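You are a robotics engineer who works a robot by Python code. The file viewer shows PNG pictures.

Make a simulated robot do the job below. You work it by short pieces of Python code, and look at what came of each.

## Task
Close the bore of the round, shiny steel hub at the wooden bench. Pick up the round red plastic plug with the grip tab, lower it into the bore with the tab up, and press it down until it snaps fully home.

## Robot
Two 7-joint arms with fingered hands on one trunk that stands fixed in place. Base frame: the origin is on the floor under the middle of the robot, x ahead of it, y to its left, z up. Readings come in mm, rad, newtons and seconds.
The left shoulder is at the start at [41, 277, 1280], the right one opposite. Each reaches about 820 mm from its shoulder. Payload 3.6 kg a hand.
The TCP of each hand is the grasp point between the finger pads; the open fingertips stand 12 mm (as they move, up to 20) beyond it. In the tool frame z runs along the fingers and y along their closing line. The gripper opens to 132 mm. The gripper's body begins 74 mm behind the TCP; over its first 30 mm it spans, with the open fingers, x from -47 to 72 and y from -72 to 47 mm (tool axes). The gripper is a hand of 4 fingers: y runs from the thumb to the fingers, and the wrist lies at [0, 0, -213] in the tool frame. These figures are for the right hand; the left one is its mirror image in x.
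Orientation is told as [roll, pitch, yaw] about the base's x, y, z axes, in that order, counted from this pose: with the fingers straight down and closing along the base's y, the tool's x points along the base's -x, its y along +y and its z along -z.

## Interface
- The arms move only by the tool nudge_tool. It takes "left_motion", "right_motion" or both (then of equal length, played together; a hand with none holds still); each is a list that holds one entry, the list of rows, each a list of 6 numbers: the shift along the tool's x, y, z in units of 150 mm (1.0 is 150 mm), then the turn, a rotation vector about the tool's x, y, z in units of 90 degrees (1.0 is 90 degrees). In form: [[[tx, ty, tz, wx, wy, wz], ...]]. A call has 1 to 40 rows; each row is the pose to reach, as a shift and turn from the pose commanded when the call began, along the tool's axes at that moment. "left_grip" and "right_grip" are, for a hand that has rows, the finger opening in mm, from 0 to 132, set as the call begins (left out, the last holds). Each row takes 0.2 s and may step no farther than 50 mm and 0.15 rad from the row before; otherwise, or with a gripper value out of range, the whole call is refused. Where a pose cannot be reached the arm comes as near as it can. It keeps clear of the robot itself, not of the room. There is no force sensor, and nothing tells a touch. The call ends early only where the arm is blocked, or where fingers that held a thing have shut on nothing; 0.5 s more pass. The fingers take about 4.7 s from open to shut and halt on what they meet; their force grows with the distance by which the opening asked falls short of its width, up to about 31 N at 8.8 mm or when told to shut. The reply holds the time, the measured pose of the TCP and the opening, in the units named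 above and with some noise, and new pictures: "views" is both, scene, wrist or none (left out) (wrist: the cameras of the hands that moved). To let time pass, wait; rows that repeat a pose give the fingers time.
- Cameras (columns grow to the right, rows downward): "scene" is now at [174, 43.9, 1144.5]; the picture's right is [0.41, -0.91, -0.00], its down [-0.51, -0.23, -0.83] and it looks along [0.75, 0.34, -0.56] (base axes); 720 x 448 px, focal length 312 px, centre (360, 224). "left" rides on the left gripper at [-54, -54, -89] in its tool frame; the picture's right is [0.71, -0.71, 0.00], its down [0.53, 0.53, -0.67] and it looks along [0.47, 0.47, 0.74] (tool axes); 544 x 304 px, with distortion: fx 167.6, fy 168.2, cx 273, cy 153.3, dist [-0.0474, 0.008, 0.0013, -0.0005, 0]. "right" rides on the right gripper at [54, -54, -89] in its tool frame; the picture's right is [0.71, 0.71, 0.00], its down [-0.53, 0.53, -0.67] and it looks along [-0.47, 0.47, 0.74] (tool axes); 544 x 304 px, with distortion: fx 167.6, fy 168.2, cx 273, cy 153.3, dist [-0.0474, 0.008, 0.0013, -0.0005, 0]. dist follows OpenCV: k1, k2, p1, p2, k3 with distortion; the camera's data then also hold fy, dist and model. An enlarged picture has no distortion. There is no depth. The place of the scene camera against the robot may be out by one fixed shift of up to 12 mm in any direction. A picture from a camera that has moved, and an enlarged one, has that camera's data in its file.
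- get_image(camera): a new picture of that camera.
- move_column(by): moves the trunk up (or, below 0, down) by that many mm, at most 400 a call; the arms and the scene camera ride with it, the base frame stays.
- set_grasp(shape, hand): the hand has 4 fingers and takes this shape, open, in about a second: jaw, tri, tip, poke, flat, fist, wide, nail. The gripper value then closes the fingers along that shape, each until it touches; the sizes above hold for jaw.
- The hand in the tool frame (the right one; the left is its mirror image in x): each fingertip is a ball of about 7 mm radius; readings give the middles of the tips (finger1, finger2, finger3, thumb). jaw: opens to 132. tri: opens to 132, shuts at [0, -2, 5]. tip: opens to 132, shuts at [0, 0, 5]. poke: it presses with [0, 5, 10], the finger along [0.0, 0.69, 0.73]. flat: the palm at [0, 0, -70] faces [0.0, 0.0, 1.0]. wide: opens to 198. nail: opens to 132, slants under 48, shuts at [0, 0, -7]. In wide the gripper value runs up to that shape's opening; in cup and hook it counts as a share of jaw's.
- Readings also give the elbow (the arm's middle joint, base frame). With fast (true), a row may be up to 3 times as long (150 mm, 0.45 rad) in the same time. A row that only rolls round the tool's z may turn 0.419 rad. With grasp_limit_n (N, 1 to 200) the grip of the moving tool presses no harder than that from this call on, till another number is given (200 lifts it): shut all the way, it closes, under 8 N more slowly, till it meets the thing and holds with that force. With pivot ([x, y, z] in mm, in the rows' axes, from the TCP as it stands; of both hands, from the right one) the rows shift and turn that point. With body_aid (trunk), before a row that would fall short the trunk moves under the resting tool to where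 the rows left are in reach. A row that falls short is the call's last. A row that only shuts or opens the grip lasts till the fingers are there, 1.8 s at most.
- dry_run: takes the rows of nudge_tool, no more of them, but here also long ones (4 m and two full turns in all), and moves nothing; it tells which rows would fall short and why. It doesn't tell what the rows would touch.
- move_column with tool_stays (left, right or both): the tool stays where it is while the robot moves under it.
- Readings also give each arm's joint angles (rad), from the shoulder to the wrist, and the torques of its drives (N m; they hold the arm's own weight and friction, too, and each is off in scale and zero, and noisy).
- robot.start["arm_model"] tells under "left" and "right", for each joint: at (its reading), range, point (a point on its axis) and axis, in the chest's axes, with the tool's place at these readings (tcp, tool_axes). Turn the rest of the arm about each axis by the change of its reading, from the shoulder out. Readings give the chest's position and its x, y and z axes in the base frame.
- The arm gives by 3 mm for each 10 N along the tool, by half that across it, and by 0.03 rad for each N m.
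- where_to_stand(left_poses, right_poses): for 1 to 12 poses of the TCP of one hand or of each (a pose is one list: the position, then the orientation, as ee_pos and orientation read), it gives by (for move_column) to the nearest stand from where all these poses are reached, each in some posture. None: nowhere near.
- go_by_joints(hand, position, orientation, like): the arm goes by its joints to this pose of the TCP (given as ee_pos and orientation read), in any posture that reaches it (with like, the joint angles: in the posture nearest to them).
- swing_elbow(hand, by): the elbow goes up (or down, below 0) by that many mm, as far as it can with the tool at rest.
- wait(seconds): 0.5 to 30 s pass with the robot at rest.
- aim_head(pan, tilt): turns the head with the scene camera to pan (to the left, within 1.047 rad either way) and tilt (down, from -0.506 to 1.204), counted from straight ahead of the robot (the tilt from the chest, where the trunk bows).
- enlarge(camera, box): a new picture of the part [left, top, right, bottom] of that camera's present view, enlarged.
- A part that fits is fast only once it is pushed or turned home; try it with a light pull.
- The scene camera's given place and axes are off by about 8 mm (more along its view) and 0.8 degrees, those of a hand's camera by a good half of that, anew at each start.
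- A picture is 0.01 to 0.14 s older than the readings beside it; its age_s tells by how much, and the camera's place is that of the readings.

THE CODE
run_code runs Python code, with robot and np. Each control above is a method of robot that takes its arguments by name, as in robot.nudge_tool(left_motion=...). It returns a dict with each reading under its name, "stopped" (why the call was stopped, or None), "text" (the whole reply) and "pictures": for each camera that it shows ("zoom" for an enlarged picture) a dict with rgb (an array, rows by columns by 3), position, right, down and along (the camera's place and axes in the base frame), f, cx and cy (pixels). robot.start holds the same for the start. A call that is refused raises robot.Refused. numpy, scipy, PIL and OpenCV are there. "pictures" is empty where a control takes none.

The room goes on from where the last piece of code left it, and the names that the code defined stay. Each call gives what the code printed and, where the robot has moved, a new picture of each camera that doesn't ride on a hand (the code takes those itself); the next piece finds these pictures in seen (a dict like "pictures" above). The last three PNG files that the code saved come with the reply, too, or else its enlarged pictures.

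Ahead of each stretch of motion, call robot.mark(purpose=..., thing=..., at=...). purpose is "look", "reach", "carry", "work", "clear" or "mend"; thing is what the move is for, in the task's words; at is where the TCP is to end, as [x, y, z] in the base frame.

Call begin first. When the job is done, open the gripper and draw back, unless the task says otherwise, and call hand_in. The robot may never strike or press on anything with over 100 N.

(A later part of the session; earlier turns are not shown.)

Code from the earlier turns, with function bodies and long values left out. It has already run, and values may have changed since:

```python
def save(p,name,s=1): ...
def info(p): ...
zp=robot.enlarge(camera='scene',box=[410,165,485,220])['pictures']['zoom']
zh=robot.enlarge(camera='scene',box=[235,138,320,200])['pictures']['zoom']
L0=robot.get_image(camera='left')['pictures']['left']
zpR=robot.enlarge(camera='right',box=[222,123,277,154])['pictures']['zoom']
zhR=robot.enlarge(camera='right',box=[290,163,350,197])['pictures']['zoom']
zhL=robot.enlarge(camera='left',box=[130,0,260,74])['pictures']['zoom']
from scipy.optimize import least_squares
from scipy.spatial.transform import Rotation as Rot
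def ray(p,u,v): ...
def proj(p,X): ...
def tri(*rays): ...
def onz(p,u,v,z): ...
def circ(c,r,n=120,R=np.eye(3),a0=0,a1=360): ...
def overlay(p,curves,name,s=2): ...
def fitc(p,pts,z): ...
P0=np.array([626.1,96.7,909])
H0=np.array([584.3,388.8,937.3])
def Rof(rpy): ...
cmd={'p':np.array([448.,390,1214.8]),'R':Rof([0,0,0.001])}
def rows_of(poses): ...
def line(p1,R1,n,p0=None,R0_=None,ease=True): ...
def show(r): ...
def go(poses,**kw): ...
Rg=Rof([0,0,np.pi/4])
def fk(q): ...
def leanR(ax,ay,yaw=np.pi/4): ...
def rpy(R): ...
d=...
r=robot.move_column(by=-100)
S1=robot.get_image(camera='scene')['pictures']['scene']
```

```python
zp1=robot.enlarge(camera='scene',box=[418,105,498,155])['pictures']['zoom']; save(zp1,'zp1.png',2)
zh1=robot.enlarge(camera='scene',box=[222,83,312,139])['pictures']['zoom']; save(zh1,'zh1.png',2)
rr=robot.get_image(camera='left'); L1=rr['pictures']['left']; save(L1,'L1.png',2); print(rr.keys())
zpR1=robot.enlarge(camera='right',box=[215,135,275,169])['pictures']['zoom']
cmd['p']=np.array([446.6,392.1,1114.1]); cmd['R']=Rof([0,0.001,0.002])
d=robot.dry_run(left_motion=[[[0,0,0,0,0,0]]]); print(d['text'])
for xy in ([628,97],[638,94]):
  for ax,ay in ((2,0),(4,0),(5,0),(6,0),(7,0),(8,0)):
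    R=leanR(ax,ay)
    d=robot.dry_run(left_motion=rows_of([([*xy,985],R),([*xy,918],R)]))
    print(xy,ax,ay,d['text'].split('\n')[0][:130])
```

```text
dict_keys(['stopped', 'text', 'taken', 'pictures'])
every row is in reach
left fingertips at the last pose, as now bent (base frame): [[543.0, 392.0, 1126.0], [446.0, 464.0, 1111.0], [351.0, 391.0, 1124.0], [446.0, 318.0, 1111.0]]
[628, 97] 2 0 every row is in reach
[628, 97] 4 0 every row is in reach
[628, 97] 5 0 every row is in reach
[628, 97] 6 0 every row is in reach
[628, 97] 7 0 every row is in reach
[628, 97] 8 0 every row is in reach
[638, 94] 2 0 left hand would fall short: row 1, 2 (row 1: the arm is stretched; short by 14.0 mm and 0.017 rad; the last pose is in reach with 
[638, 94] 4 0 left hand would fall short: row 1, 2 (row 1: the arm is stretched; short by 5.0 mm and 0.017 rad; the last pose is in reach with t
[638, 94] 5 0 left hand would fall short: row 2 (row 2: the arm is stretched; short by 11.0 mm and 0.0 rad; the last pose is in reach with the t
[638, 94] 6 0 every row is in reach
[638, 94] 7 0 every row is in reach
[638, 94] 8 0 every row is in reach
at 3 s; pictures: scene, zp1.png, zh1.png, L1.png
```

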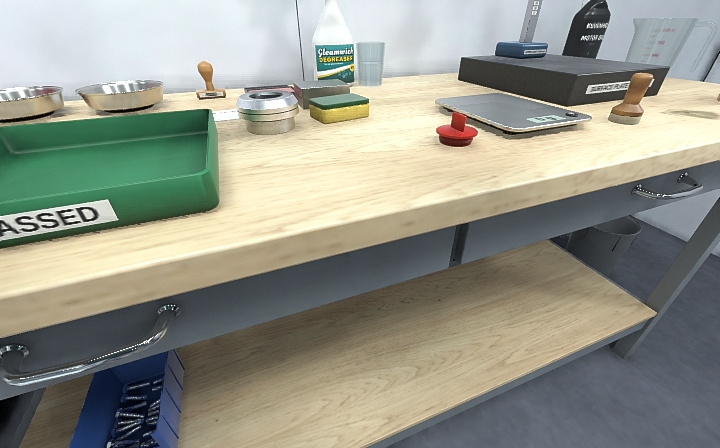

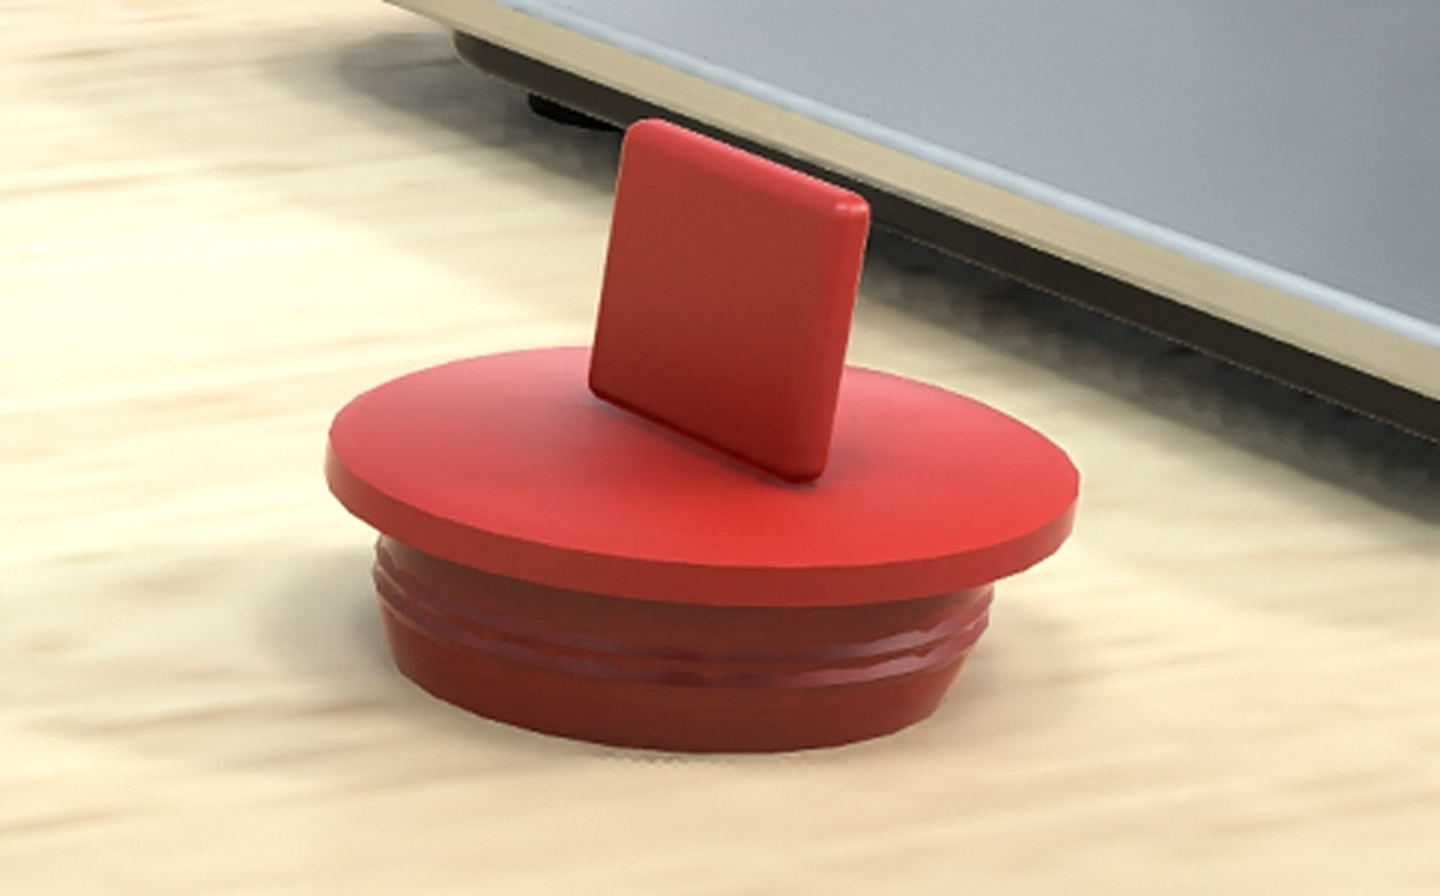

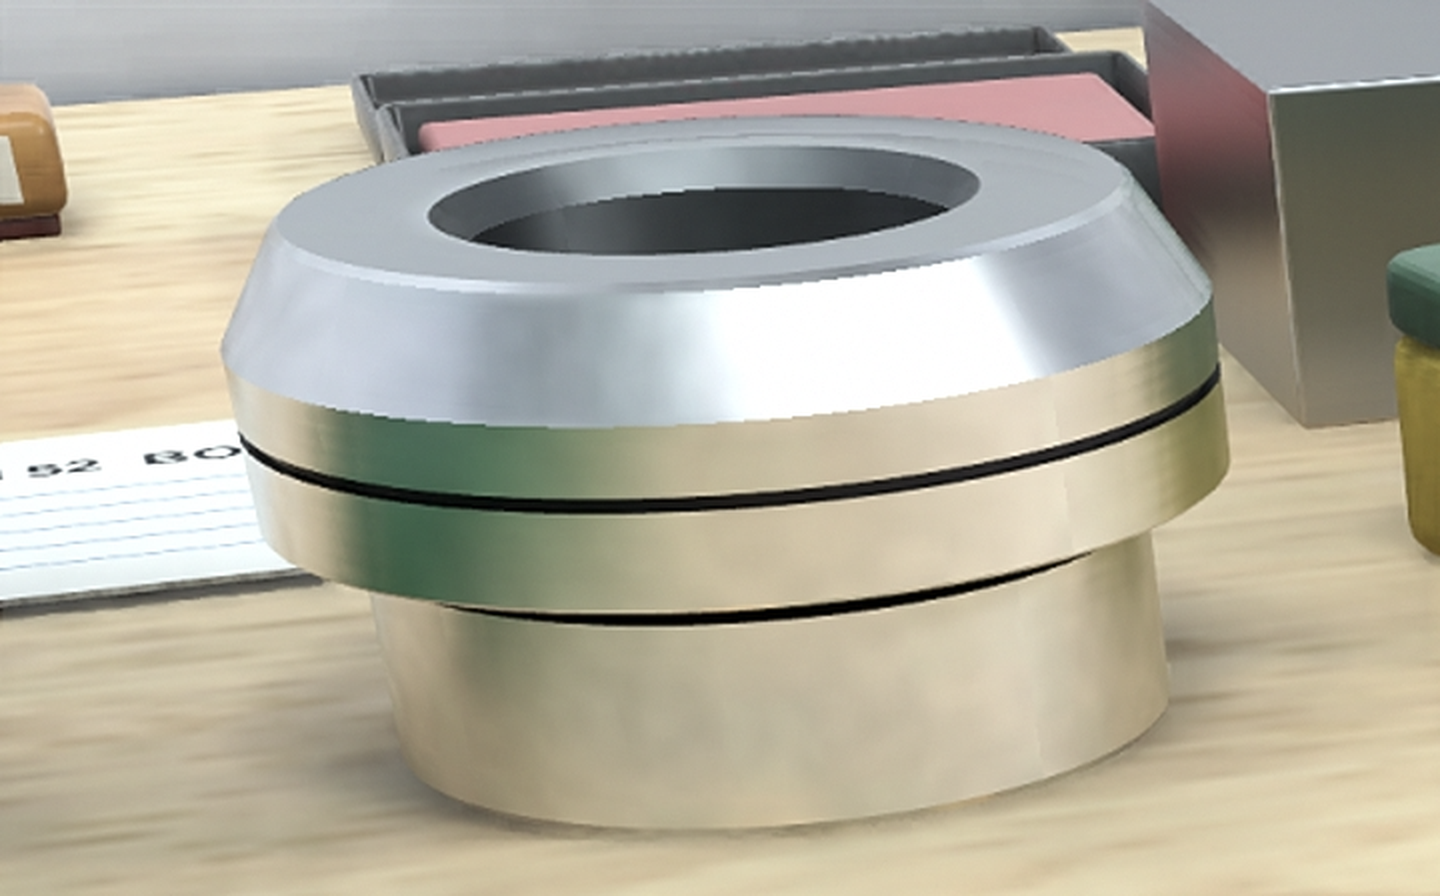

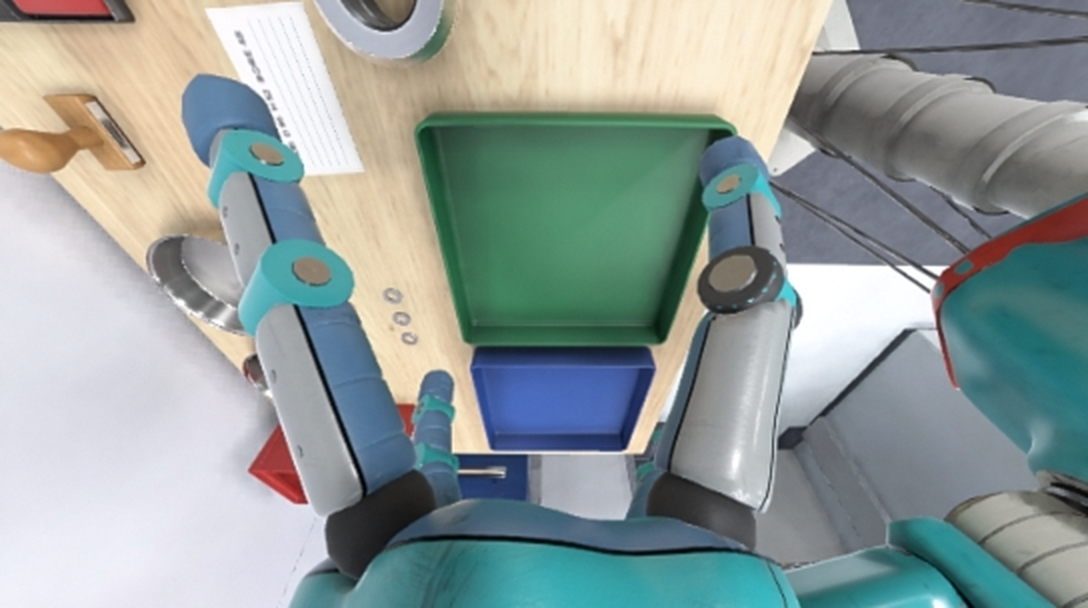

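```python
robot.mark(purpose='reach',thing='red plastic plug',at=[627,97,922])
Rl=leanR(5,0)
r2=go(line([626,100,980],Rl,14),left_grip=34,views='wrist')
L2=robot.get_image(camera='left')['pictures']['left']; save(L2,'L2.png',2); print(info(L2)); print(proj(L2,P0),proj(L2,H0))
```

```text
cmd [626. 100. 980.]
stopped None
time_s 5.9
left_ee_pos [626.5, 97.8, 981.1]
left_orientation [-0.087, -0.003, 0.783]
left_gripper_width 34.4
left_fingertips [[-89.9, 0.1, -3.8], [-0.1, 21.9, 4.6], [95.6, -0.5, -8.7], [0.5, -24.0, 4.7]]
left_joint angles [1.595, 0.309, -1.196, 0.595, -1.62, 1.529, -0.195]
left_joint torques [14.81, 5.91, 1.35, -0.35, -0.07, -0.21, 0.23]
left_elbow [358.7, 247.7, 1184.0]
chest position [6.5, -1.1, 1163.0]
{'position': [698.5, 103.3, 1075.8], 'right': [-0.0047, -0.9982, 0.0591], 'down': [-0.7841, 0.0404, 0.6194], 'along': [-0.6207, -0.0434, -0.7829], 'f': 167.6, 'cx': 273.0, 'cy': 153.3, 'fy': 168.2, 'dist': [-0.0474, 0.008, 0.0013, -0.0005, 0.0], 'model': 'radial', 'age_s': 0.043}
[[270.21259716 108.70846225]] [[ -1.06562571 168.33277524]]
at 6 s; pictures: scene, L2.png
```

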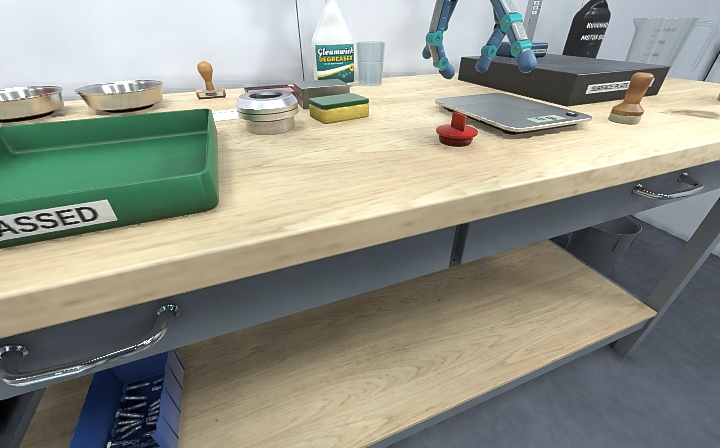

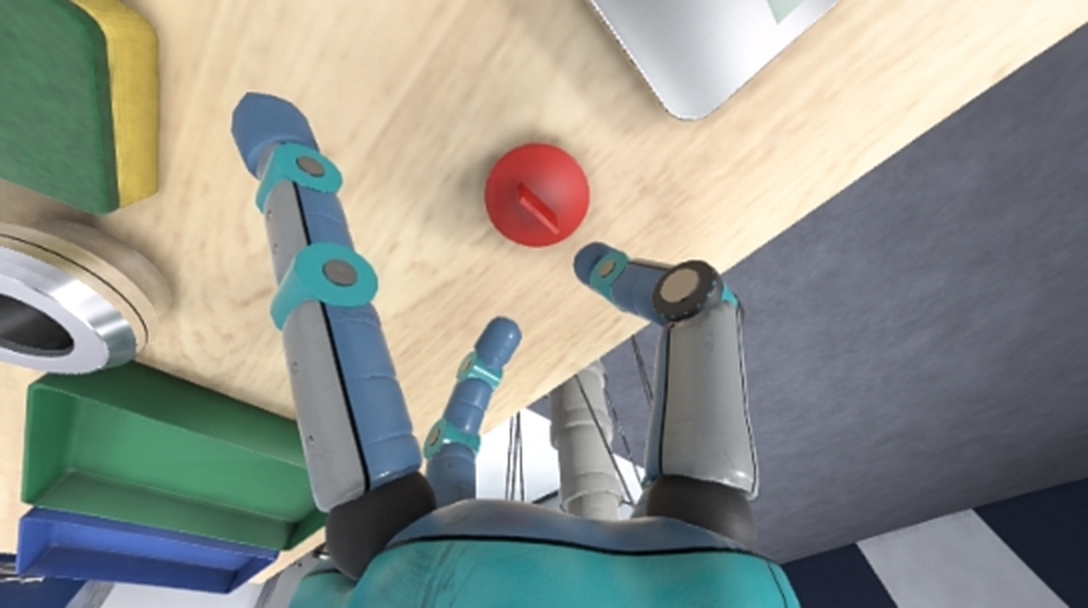

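```python
zL2=robot.enlarge(camera='left',box=[170,62,390,186])['pictures']['zoom']; save(zL2,'zL2.png',2.5)
zpL2=robot.enlarge(camera='left',box=[215,66,323,128])['pictures']['zoom']
zS2=robot.enlarge(camera='scene',box=[415,25,545,95])['pictures']['zoom']; save(zS2,'zS2.png',2)
R2=robot.get_image(camera='right')['pictures']['right']; print(proj(R2,[P0,[626,98,976]]))
zR2=robot.enlarge(camera='right',box=[170,165,310,245])['pictures']['zoom']; save(zR2,'zR2.png',2.5)
print(info(zL2),info(zS2),info(zR2))
```

```text
[[244.60291572 163.11590836]
 [241.41667812 184.79851332]]
{'position': [698.5, 103.3, 1075.8], 'right': [-0.0047, -0.9982, 0.0591], 'down': [-0.7841, 0.0404, 0.6194], 'along': [-0.6207, -0.0434, -0.7829], 'f': 400.3, 'cx': 253.6, 'cy': 226.9, 'age_s': 0.043} {'position': [174.8, 43.8, 1043.3], 'right': [0.4096, -0.9123, -0.0006], 'down': [-0.5125, -0.2296, -0.8274], 'along': [0.7547, 0.3391, -0.5616], 'f': 1728.8, 'cx': -304.6, 'cy': 1132.3, 'age_s': 0.043} {'position': [364.0, -65.6, 1207.3], 'right': [-0.7076, 0.7066, 0.0028], 'down': [0.5277, 0.5258, 0.6671], 'along': [0.4699, 0.4735, -0.7449], 'f': 627.2, 'cx': 399.7, 'cy': -43.9, 'age_s': 0.02}
at 6 s; pictures: zL2.png, zS2.png, zR2.png
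```

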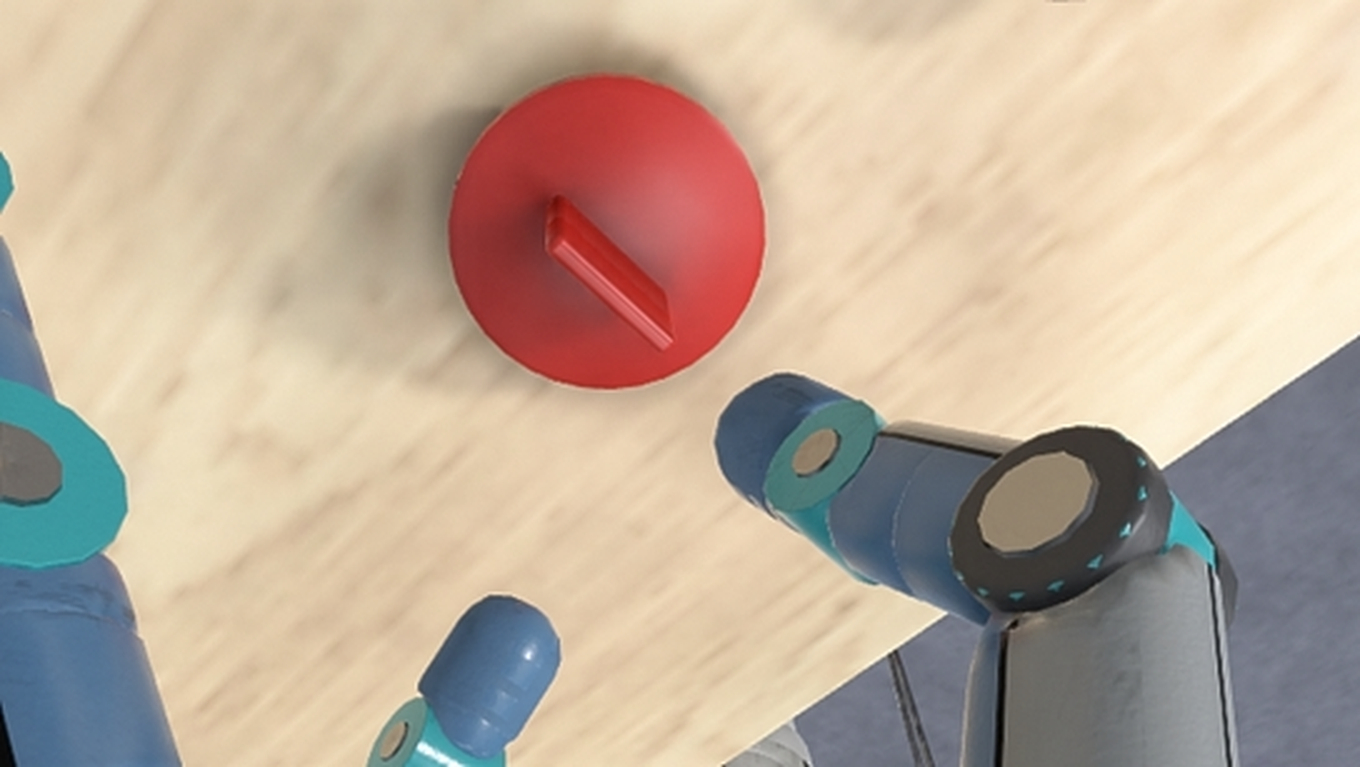

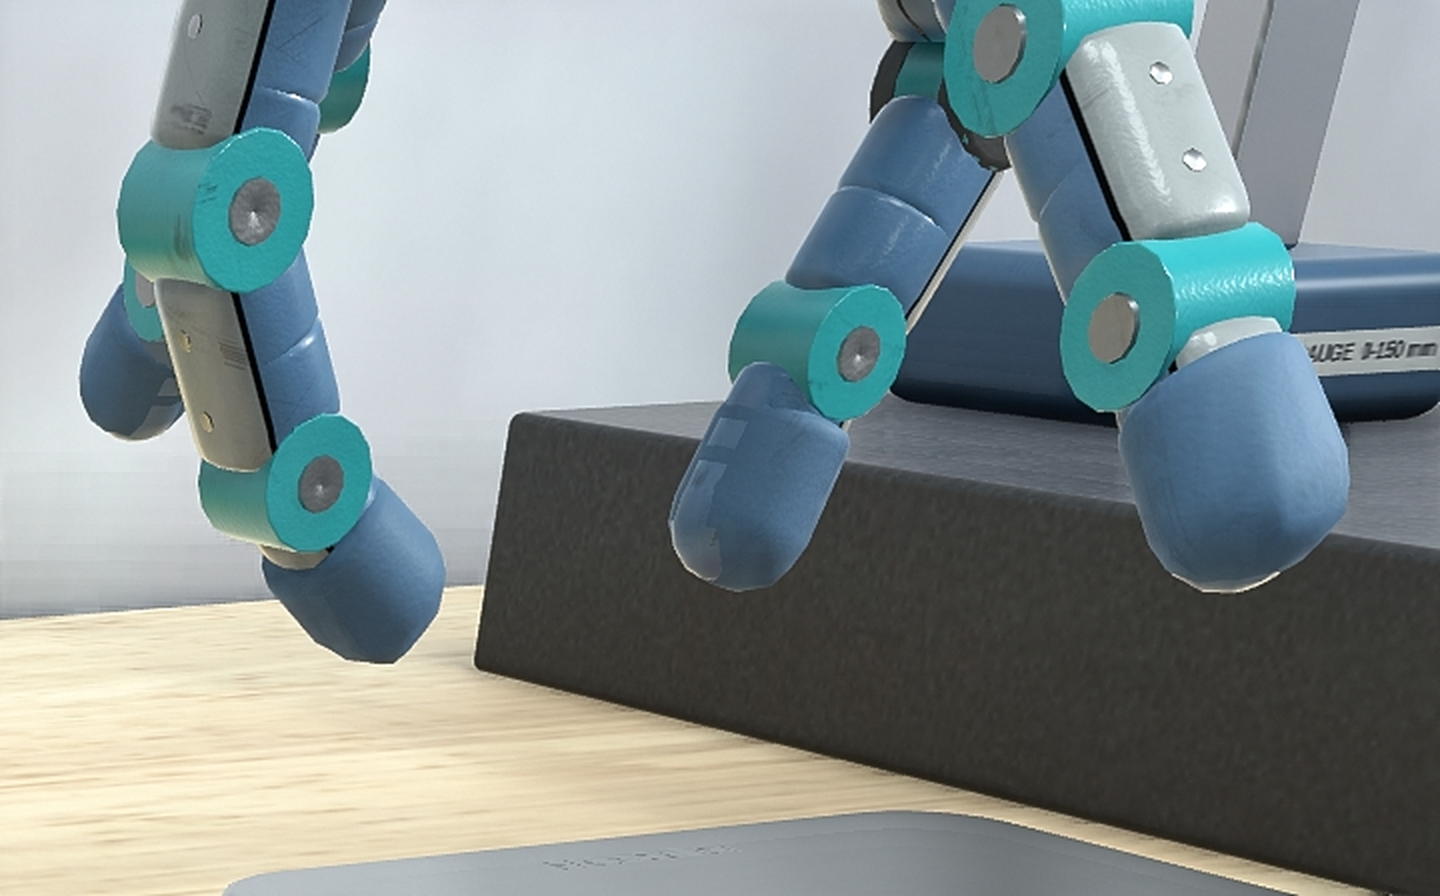

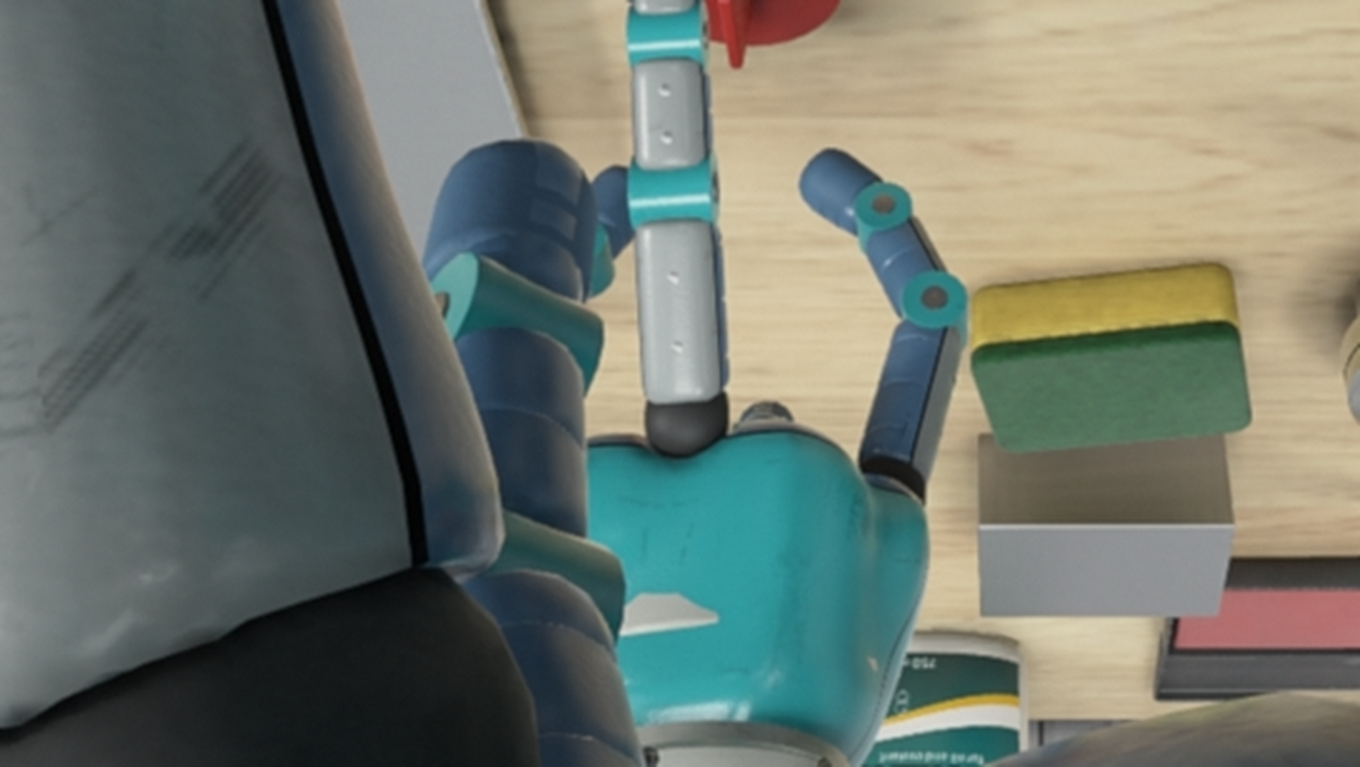

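```python
def corr(p,e):
    q=dict(p); A=np.stack([p['right'],p['down'],p['along']],1)
    q['position']=np.array(p['position'])+A@e[:3]
    B=A@Rot.from_rotvec(np.radians(e[3:])).as_matrix()
    q['right'],q['down'],q['along']=B.T; return q
def px(pts,s): return (np.array(pts,float)+0.5)/s-0.5
def tipw(r,t): return np.array(r['left_ee_pos'])+Rof(r['left_orientation'])@np.array(t)
f2=[0,23.5,4.8];th=[0,-24,4.8]
known=[('L',zL2,tipw(r2,th),px((778,438),2.5),1),('L',zL2,tipw(r2,f2),px((505,648),2.5),1),
 ('S',zS2,tipw(r2,th),px((738,520),2),1),('S',zS2,tipw(r2,f2),px((375,592),2),1),
 ('S',zS2,tipw(r2,[95.6,0,-8.7]),px((1240,505),2),1.5),('S',zS2,tipw(r2,[-89.9,0,-3.8]),px((135,383),2),1.5),
 ('R',zR2,tipw(r2,f2),px((828,178),2.5),1)]
r0=robot.start
for t,uv in (([-73,0,5],(355,163)),([0,-73,5],(729,163)),([0,73,5],(438,385)),([73,0,5],(650,385))):
    known.append(('L',L0,tipw(r0,t),px(uv,2),1.5))
free={'tn':[('S',zp,(410,151)),('R',zpR,px((389,256),1.5)),('S',zp1,px((848,203),2)),('L',zL2,px((665,341),2.5))],
      'tf':[('S',zp,(332,99)),('R',zpR,px((402,355),1.5)),('S',zp1,px((648,127),2)),('L',zL2,px((557,244),2.5))],
      'c1':[('L',zhL,px((134,46),2)),('R',zhR,px((315,447),1.5)),('L',L1,px((205,9),2))],
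      'c2':[('L',zhL,px((601,585),2)),('R',zhR,px((760,296),1.5)),('L',L1,px((364,171),2))]}
circles={'fl':[('S',zp,[(205,216),(230,181),(300,163),(440,183),(490,213),(506,245),(480,280),(420,298),(360,298),(290,286),(230,256)]),
   ('R',zpR,px([(267,228),(300,156),(400,125),(480,148),(530,195),(547,245),(520,313),(440,348),(350,336),(290,290)],1.5)),
   ('S',zp1,px([(329,432),(400,377),(500,352),(580,347),(900,377),(1000,410),(1079,478),(1000,547),(800,568),(600,555),(450,521)],2)),
   ('L',zL2,px([(449,235),(470,315),(530,369),(610,389),(690,366),(745,310),(765,235)],2.5))],
 'hub':[('S',zh,[(238,146),(262,116),(310,99),(370,93),(430,100),(461,123),(440,151),(390,168),(330,174),(270,168)]),
   ('S',zh1,px([(428,217),(500,177),(650,151),(800,145),(920,157),(980,184),(900,225),(750,249),(600,254),(480,243)],2)),
   ('R',zhR,px([(297,290),(330,243),(410,218),(470,232),(315,322),(380,340),(440,330)],1.5)),
   ('L',zhL,px([(559,3),(590,62),(650,118),(710,135),(765,110),(795,50),(800,5)],2)),
   ('L',L2,px([(0,296),(45,316),(75,345),(50,356),(0,345)],2)),
   ('L',L1,px([(341,1),(360,22),(388,31),(410,17),(416,1)],2))]}
def solve():
    fk_=list(free);ck=list(circles)
    x0=np.concatenate([np.zeros(18)]+[tri(*[ray(p,*uv) for _,p,uv in free[k]])[0] for k in fk_]+[[*P0,28],[*H0,26]])
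    def un(x): return {'S':x[:6],'L':x[6:12],'R':x[12:18]},{k:x[18+3*i:21+3*i] for i,k in enumerate(fk_)},{k:x[18+3*len(fk_)+4*i:][:4] for i,k in enumerate(ck)}
    def res(x,v=False):
        E,F,C=un(x);o=[E['S']/[8,8,10,.6,.6,.6],E['L']/[3,3,4,.4,.4,.4],E['R']/[3,3,4,.4,.4,.4]]
        for c,p,X,uv,s in known:
            a,d=ray(corr(p,E[c]),*uv);o.append(np.cross(X-a,d)/s)
            if v:print('known',c,np.linalg.norm(o[-1]*s).round(2))
        for k in fk_:
            for c,p,uv in free[k]:
                a,d=ray(corr(p,E[c]),*uv);s=0.4+0.002*np.linalg.norm(F[k]-a);o.append(np.cross(F[k]-a,d)/s)
                if v:print(k,c,np.linalg.norm(o[-1]*s).round(2))
        for k in ck:
            for c,p,pts in circles[k]:
                q=corr(p,E[c]);rr=[]
                for uv in pts:
                    a,d=ray(q,*uv);X=a+d*(C[k][2]-a[2])/d[2];n=X[:2]-C[k][:2];r_=np.linalg.norm(n);n/=r_
                    t=np.array([-n[1],n[0],0]);m=np.cross(t,d);m/=np.linalg.norm(m)
                    rr.append((r_-C[k][3])*abs(m[:2]@n))
                o.append(np.array(rr)/1.2)
                if v:print(k,c,np.round(rr,1))
        return np.concatenate(o)
    s=least_squares(res,x0);res(s.x,True)
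    sd=np.sqrt(np.diag(np.linalg.inv(s.jac.T@s.jac)))
    return un(s.x),un(sd)
(E,F,C),SD=solve()
np.set_printoptions(precision=2,suppress=True)
print(E,F,C,SD[2],sep='\n'); t=F['tf']-F['tn'];print(np.degrees(np.arctan2(t[1],t[0])),np.linalg.norm(t))
```

```text
known L 1.71
known L 0.64
known S 0.52
known S 0.72
known S 2.1
known S 1.32
known R 1.4
known L 1.45
known L 1.2
known L 1.52
known L 1.81
tn S 0.25
tn R 0.47
tn S 0.25
tn L 0.1
tf S 0.19
tf R 0.28
tf S 0.36
tf L 0.08
c1 L 0.86
c1 R 0.52
c1 L 0.64
c2 L 0.54
c2 R 0.33
c2 L 0.52
fl S [-0.1 -0.1 -0.3 -0.1 -0.  -0.  -0.1 -0.  -0.1  0.1  0. ]
fl R [ 0.2  0.2  0.  -0.2 -0.3 -0.2  0.1 -0.1  0.3  0.2]
fl S [ 0.2 -0.2  0.1  0.   0.  -0.1 -0.4  0.1 -0.1  0.   0.1]
fl L [-0.2  0.4  0.   0.2  0.2  0.2 -0.2]
hub S [ 0.2  0.1  0.2 -0.1 -0.2  0.3  0.6  0.4  0.1  0.1]
hub S [-0.2 -0.1 -0.  -0.  -0.1  0.4 -0.2 -0.3 -0.4 -0.3]
hub R [ 0.1 -0.3 -0.1 -0.4 -0.1 -0.1  0.3]
hub L [ 0.7  0.3 -0.2 -0.1 -0.  -0.1 -0.1]
hub L [-1.3 -0.9  0.6 -0.9 -1.2]
hub L [-0.6 -0.1  0.5  0.6  0.4]
{'S': array([ 3.45,  7.19,  6.06,  0.39, -0.12,  0.44]), 'L': array([ 1.15, -4.16, -4.55,  0.32,  0.03, -0.11]), 'R': array([-3.47,  1.57,  0.28,  0.31, -0.37, -0.04])}
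{'tn': array([629.75,  87.91, 918.98]), 'tf': array([647.03, 105.62, 919.06]), 'c1': array([693.64, 506.04, 878.78]), 'c2': array([548.94, 537.76, 878.09])}
{'fl': array([638.41,  96.69, 896.87,  28.92]), 'hub': array([592.94, 390.18, 930.25,  26.29])}
{'fl': array([0.93, 0.61, 0.76, 0.31]), 'hub': array([0.89, 0.94, 1.09, 0.32])}
45.70746333739922 24.74402160932359
at 6 s; pictures: none, as the robot has not moved
```

```python
cmd['p']=np.array([626.7,97.8,981.0])
Pc=C['fl'][:3].copy();Hc=C['hub'][:3].copy()
Rl=leanR(6.5,0,np.radians(45.6))
G=Pc+[0,0,11]-4.8*Rl[:,2]
path=line(G,Rl,7)
d=robot.dry_run(left_motion=rows_of(path+[(G+[1,0,-4],Rl)]));print(d['text'])
if d.get('every row is in reach') is not None or 'every row is in reach' in d['text']:
    robot.mark(purpose='reach',thing='red plastic plug',at=G.tolist())
    r3=go(path,left_grip=22)
    zL3=robot.enlarge(camera='left',box=[173,95,373,209])['pictures']['zoom']; save(zL3,'zL3.png',2.5)
    zS3=robot.enlarge(camera='scene',box=[405,88,515,156])['pictures']['zoom']; save(zS3,'zS3.png',2)
```

```text
every row is in reach
left fingertips at the last pose, as now bent (base frame): [[700.0, 163.0, 914.0], [622.0, 114.0, 902.0], [570.0, 31.0, 919.0], [655.0, 81.0, 908.0]]
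cmd [638.   97.1 912.6]
stopped None
time_s 8.4
left_ee_pos [636.7, 98.9, 912.9]
left_orientation [-0.112, 0.002, 0.795]
left_gripper_width 20.6
left_fingertips [[-96.0, -0.3, -10.3], [0.1, 17.1, 5.8], [95.6, -0.5, -8.7], [0.4, -17.8, 5.6]]
left_joint angles [1.51, 0.215, -1.218, 0.438, -1.639, 1.393, -0.279]
left_joint torques [14.51, 6.76, 0.73, 0.31, -0.04, 0.06, 0.21]
left_elbow [352.6, 227.6, 1148.7]
chest position [6.5, -1.0, 1163.0]
at 8 s; pictures: scene, zL3.png, zS3.png
```

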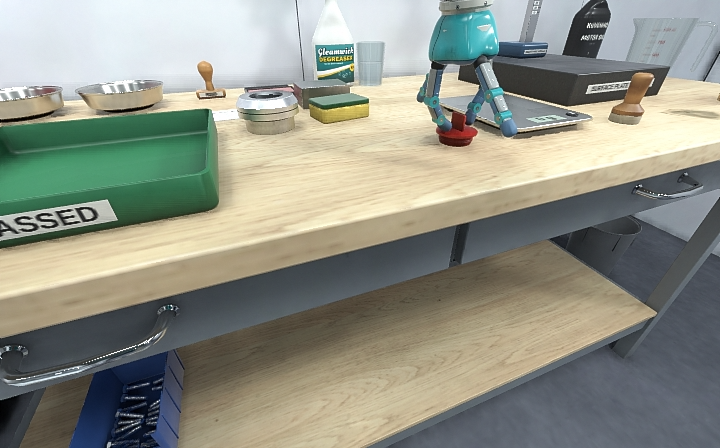

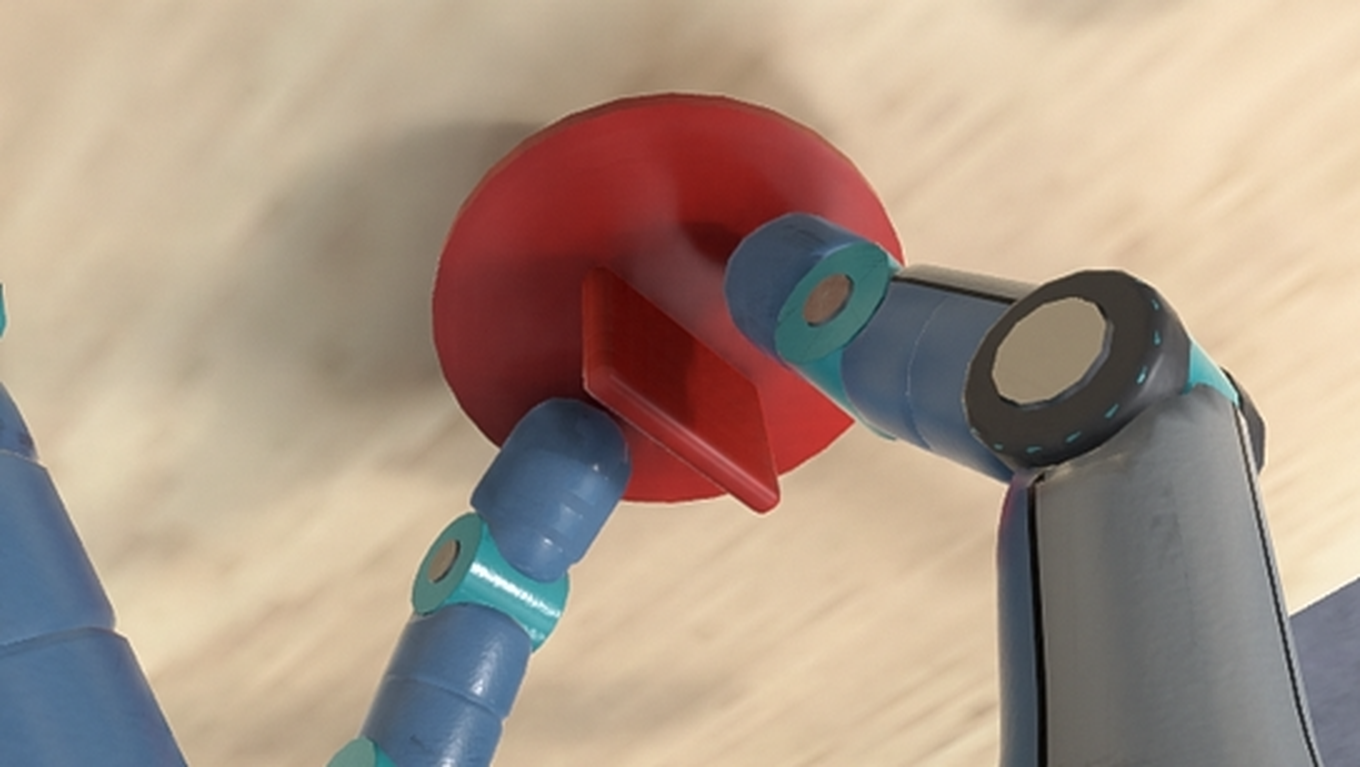

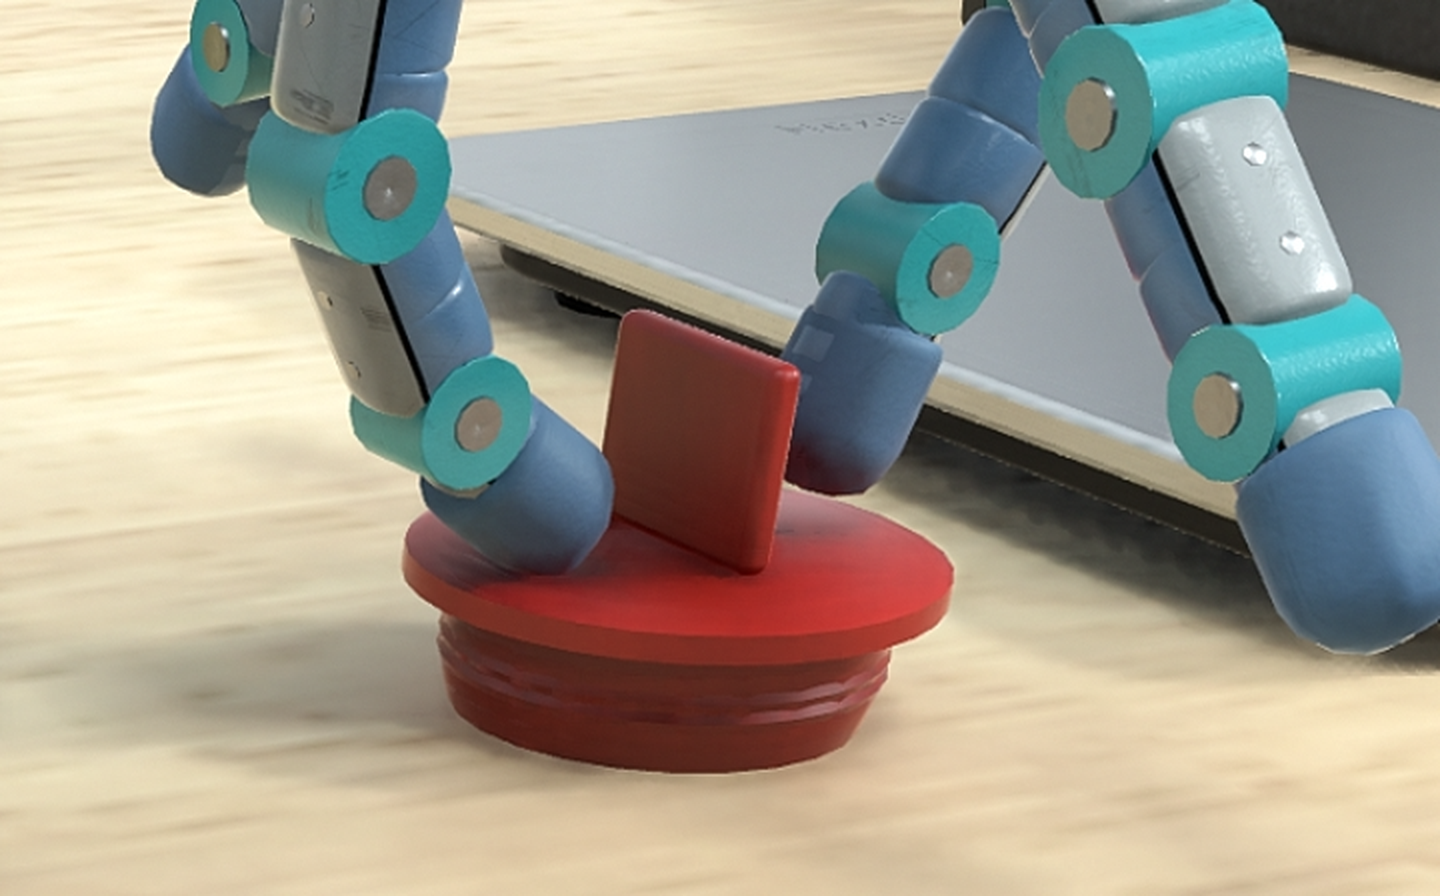

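```python
cL=corr(zL3,E['L']);cS=corr(zS3,E['S'])
def T(uL,uS,cL_=None,cS_=None): return tri(ray(cL_ or cL,*px(uL,2.5)),ray(cS_ or cS,*px(uS,2)))
a=T((767,500),(785,370));b=T((599,378),(636,317));print(a,b,(a[0]+b[0])/2)
c=T((785,278),(835,435));d_=T((573,452),(548,510));print(c,d_,(c[0]+d_[0])/2)
print(tipw(r3,[0,-17.5,5]),tipw(r3,[0,17.5,5]))
overlay(cL,[circ(Pc,28.9)],'o1.png',2.5)
```

```text
(array([629.4,  88.1, 919.5]), [0.4, 0.4]) (array([646.5, 106.1, 919. ]), [0.6, 0.6]) [637.95  97.1  919.25]
(array([650.7,  84.8, 907.7]), [0.4, 0.4]) (array([624.4, 109.4, 903.9]), [0.2, 0.2]) [637.55  97.1  905.8 ]
[649.51  86.33 909.89] [624.67 110.68 905.98]
at 8 s; pictures: o1.png
```

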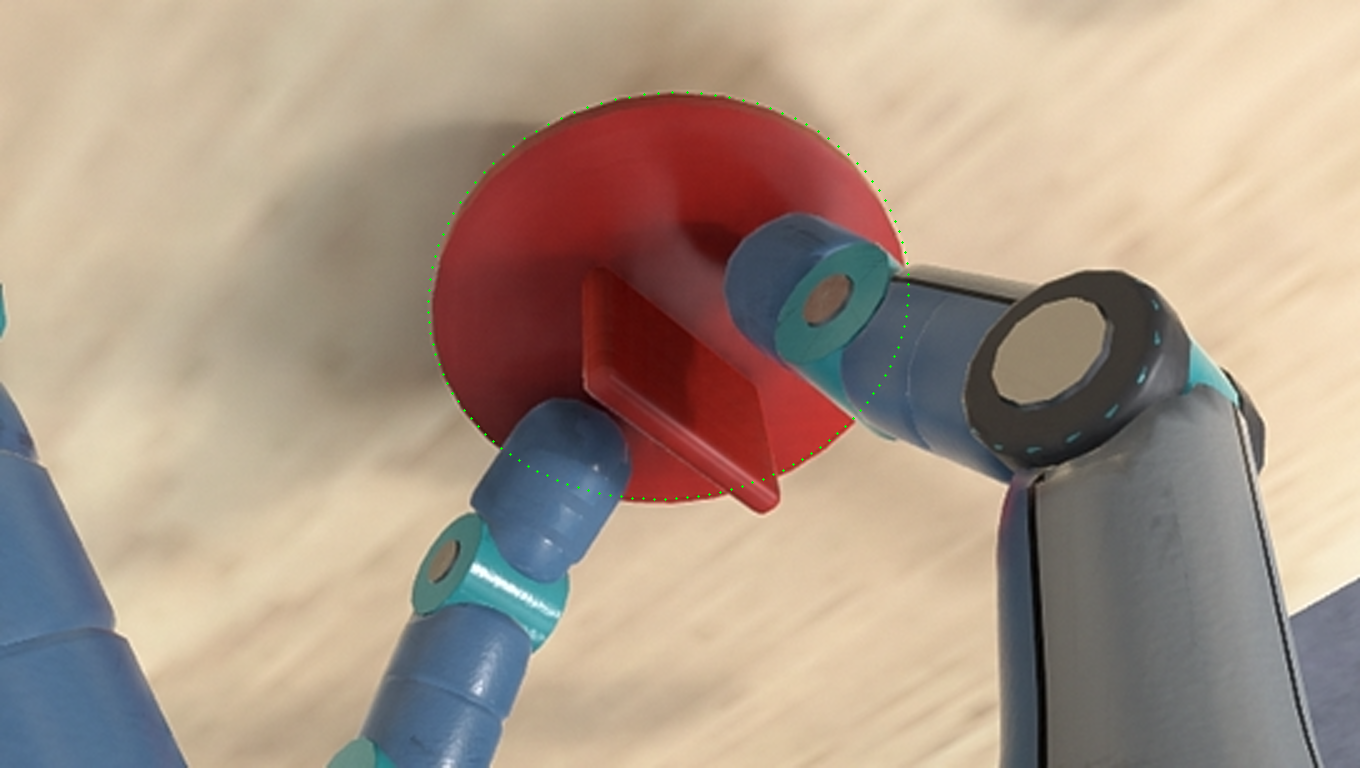

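```python
r4=go([(cmd['p'],cmd['R'])],left_grip=0)
zL4=robot.enlarge(camera='left',box=[173,95,373,209])['pictures']['zoom']; save(zL4,'zL4.png',2.5)
zS4=robot.enlarge(camera='scene',box=[405,88,515,156])['pictures']['zoom']; save(zS4,'zS4.png',2)
```

```text
cmd [638.   97.1 912.6]
stopped None
time_s 10.0
left_ee_pos [636.7, 98.7, 912.6]
left_orientation [-0.109, 0.001, 0.793]
left_gripper_width 1.2
left_fingertips [[-90.0, -0.2, -3.2], [-0.5, 5.1, 4.0], [88.7, 0.1, -2.4], [0.3, -4.6, 3.7]]
left_joint angles [1.51, 0.215, -1.218, 0.438, -1.639, 1.393, -0.279]
left_joint torques [15.25, 6.65, 0.98, 0.07, 0.06, -0.13, 0.16]
left_elbow [352.6, 227.6, 1148.7]
chest position [6.5, -1.0, 1163.0]
at 10 s; pictures: scene, zL4.png, zS4.png
```

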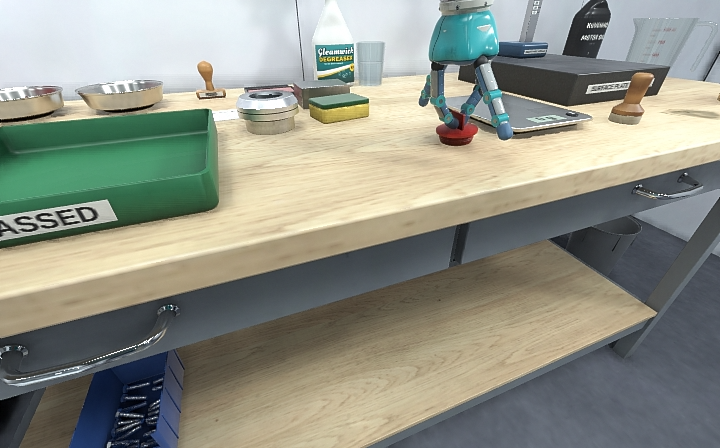

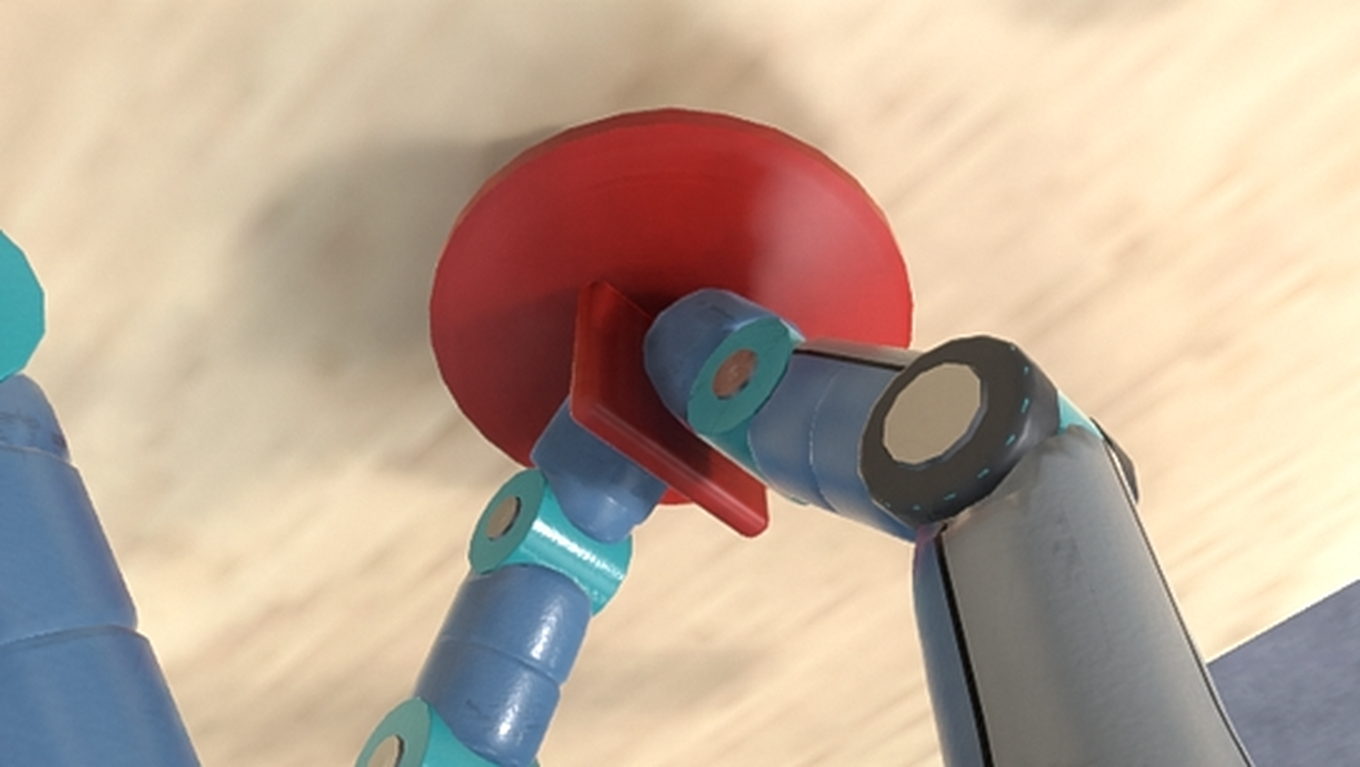

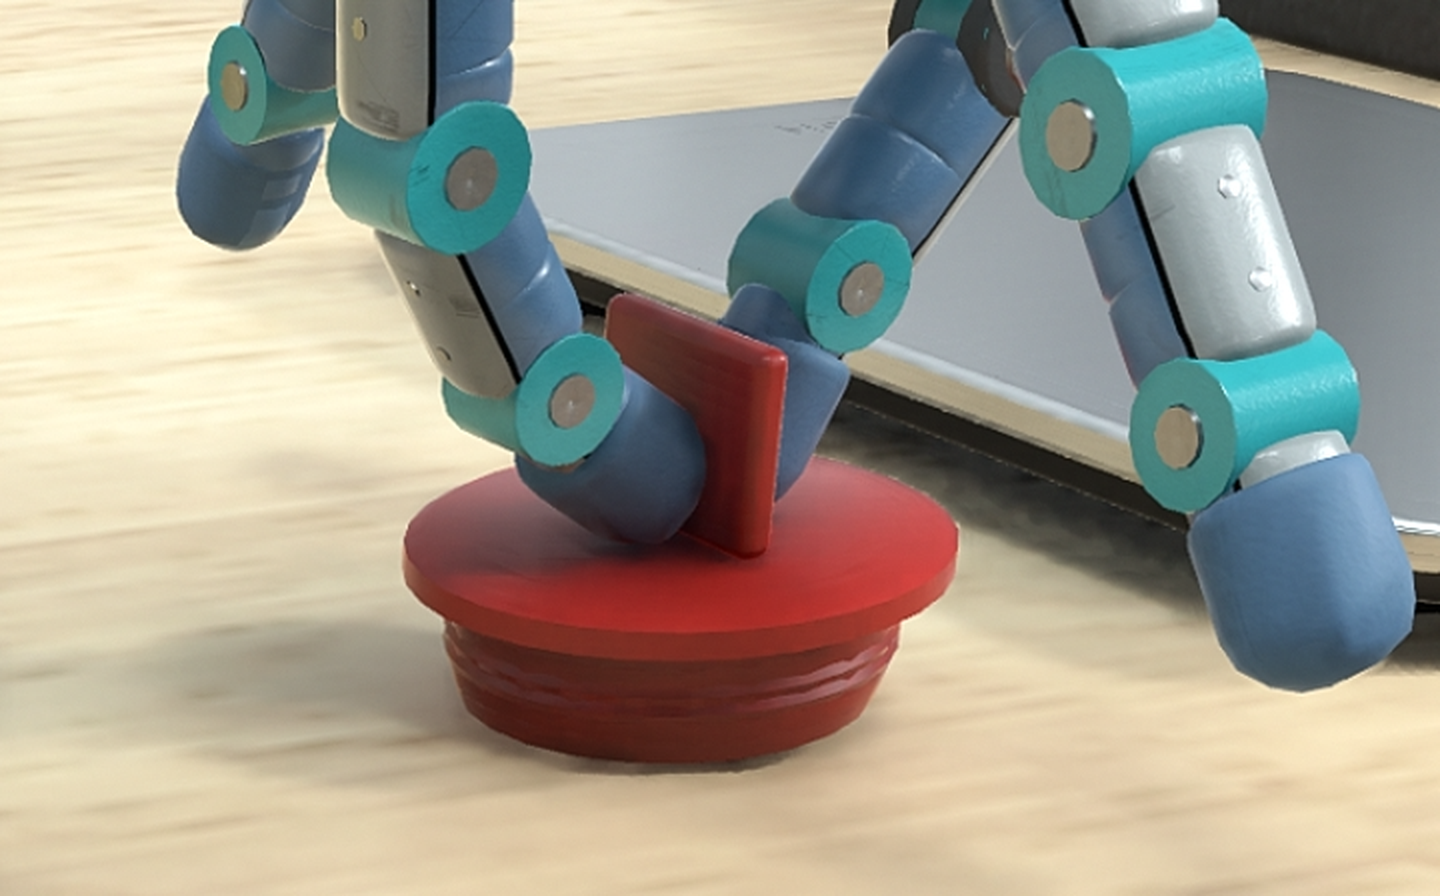

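```python
def circres(q,pts,c,R,rad):
    rr=[];nz=R[:,2]
    for uv in pts:
        a,d=ray(q,*uv);X=a+d*((c-a)@nz)/(d@nz);n=X-c;r_=np.linalg.norm(n);n/=r_
        m=np.cross(np.cross(nz,n),d);m/=np.linalg.norm(m);rr.append((r_-rad)*abs(m@n))
    return np.array(rr)
def plugR(x): return Rot.from_euler('xyz',np.radians(x[3:6])).as_matrix()
def fitplug(obs,c0,r):
    def res(x):
        R=plugR(x);o=[]
        for q,kind,pts in obs:
            if kind=='fl':o.append(circres(q,pts,x[:3],R,28.9))
            elif kind=='fb':o.append(circres(q,pts,x[:3]-3*R[:,2],R,28.9))
            elif kind=='base':o.append(circres(q,pts,x[:3]-17*R[:,2],R,22.6))
            else:
                X=x[:3]+R@[12.4 if kind=='tf' else -12.4,0,22.2];a,d=ray(q,*pts);o.append(np.cross(X-a,d))
        return np.concatenate(o)
    s=least_squares(res,[*c0,0,0,45]);x=s.x;Rt=Rof(r['left_orientation'])
    print('plug',x,'rms',np.sqrt(np.mean(s.fun**2)).round(2),'max',abs(s.fun).max().round(2));print('in tool',Rt.T@(x[:3]-r['left_ee_pos']),'axis(deg)',np.degrees(Rt.T@plugR(x)[:,2])[:2]);return x
cL=corr(zL4,E['L']);cS=corr(zS4,E['S'])
x4=fitplug([(cL,'tn',px((755,523),2.5)),(cL,'tf',px((585,406),2.5)),(cS,'tn',px((772,355),2)),(cS,'tf',px((622,301),2)),
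 (cL,'fl',px([(430,315),(452,397),(500,451),(680,505),(912,320),(670,123),(560,150),(790,157)],2.5)),
 (cS,'fl',px([(405,538),(450,492),(510,469),(830,459),(910,483),(958,528),(900,596),(780,626),(660,633),(540,620),(450,588)],2)),
 (cS,'base',px([(470,718),(540,750),(660,764),(780,753),(850,720)],2))],Pc,r4)
from scipy.interpolate import CubicSpline
Rh=leanR(0,0,np.radians(45.6))
def bez(P,s):
    P=[np.array(p,float) for p in P]
    while len(P)>1:P=[a+(b-a)*s for a,b in zip(P,P[1:])]
    return P[0]
def carry(end,Rend,n=16):
    p0=cmd['p'];rv=Rot.from_matrix(cmd['R'].T@Rend).as_rotvec();out=[]
    for i in range(1,n+1):
        s=0.5-0.5*np.cos(np.pi*i/n);k=np.clip((s-0.15)/0.75,0,1);k=k*k*(3-2*k)
        out.append((bez([p0,p0+[0,0,85],np.array(end)+[3,-20,40],end],s),cmd['R']@Rot.from_rotvec(rv*k).as_matrix()))
    return out
path=carry([593,390,972],Rh);print(np.array([p for p,_ in path]));print(robot.dry_run(left_motion=rows_of(path))['text'])
```

```text
plug [637.31  97.04 899.17  -5.39   0.25  46.73] rms 0.41 max 1.02
in tool [ 0.74 -0.12 13.52] axis(deg) [-0.07 -0.85]
[[638.01  97.14 915.07]
 [637.84  98.23 922.04]
 [637.18 102.57 932.63]
 [635.57 112.98 945.49]
 [632.69 131.73 959.02]
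 [628.4  159.61 971.64]
 [622.89 195.41 982.  ]
 [616.64 236.03 989.19]
 [610.3  277.23 992.82]
 [604.55 314.65 993.02]
 [599.89 344.97 990.43]
 [596.57 366.59 986.02]
 [594.54 379.87 980.94]
 [593.51 386.65 976.33]
 [593.1  389.35 973.14]
 [593.   390.   972.  ]]
every row is in reach
left fingertips at the last pose, as now bent (base frame): [[655.0, 456.0, 977.0], [588.0, 395.0, 969.0], [530.0, 328.0, 976.0], [595.0, 388.0, 969.0]]
at 10 s; pictures: scene
```

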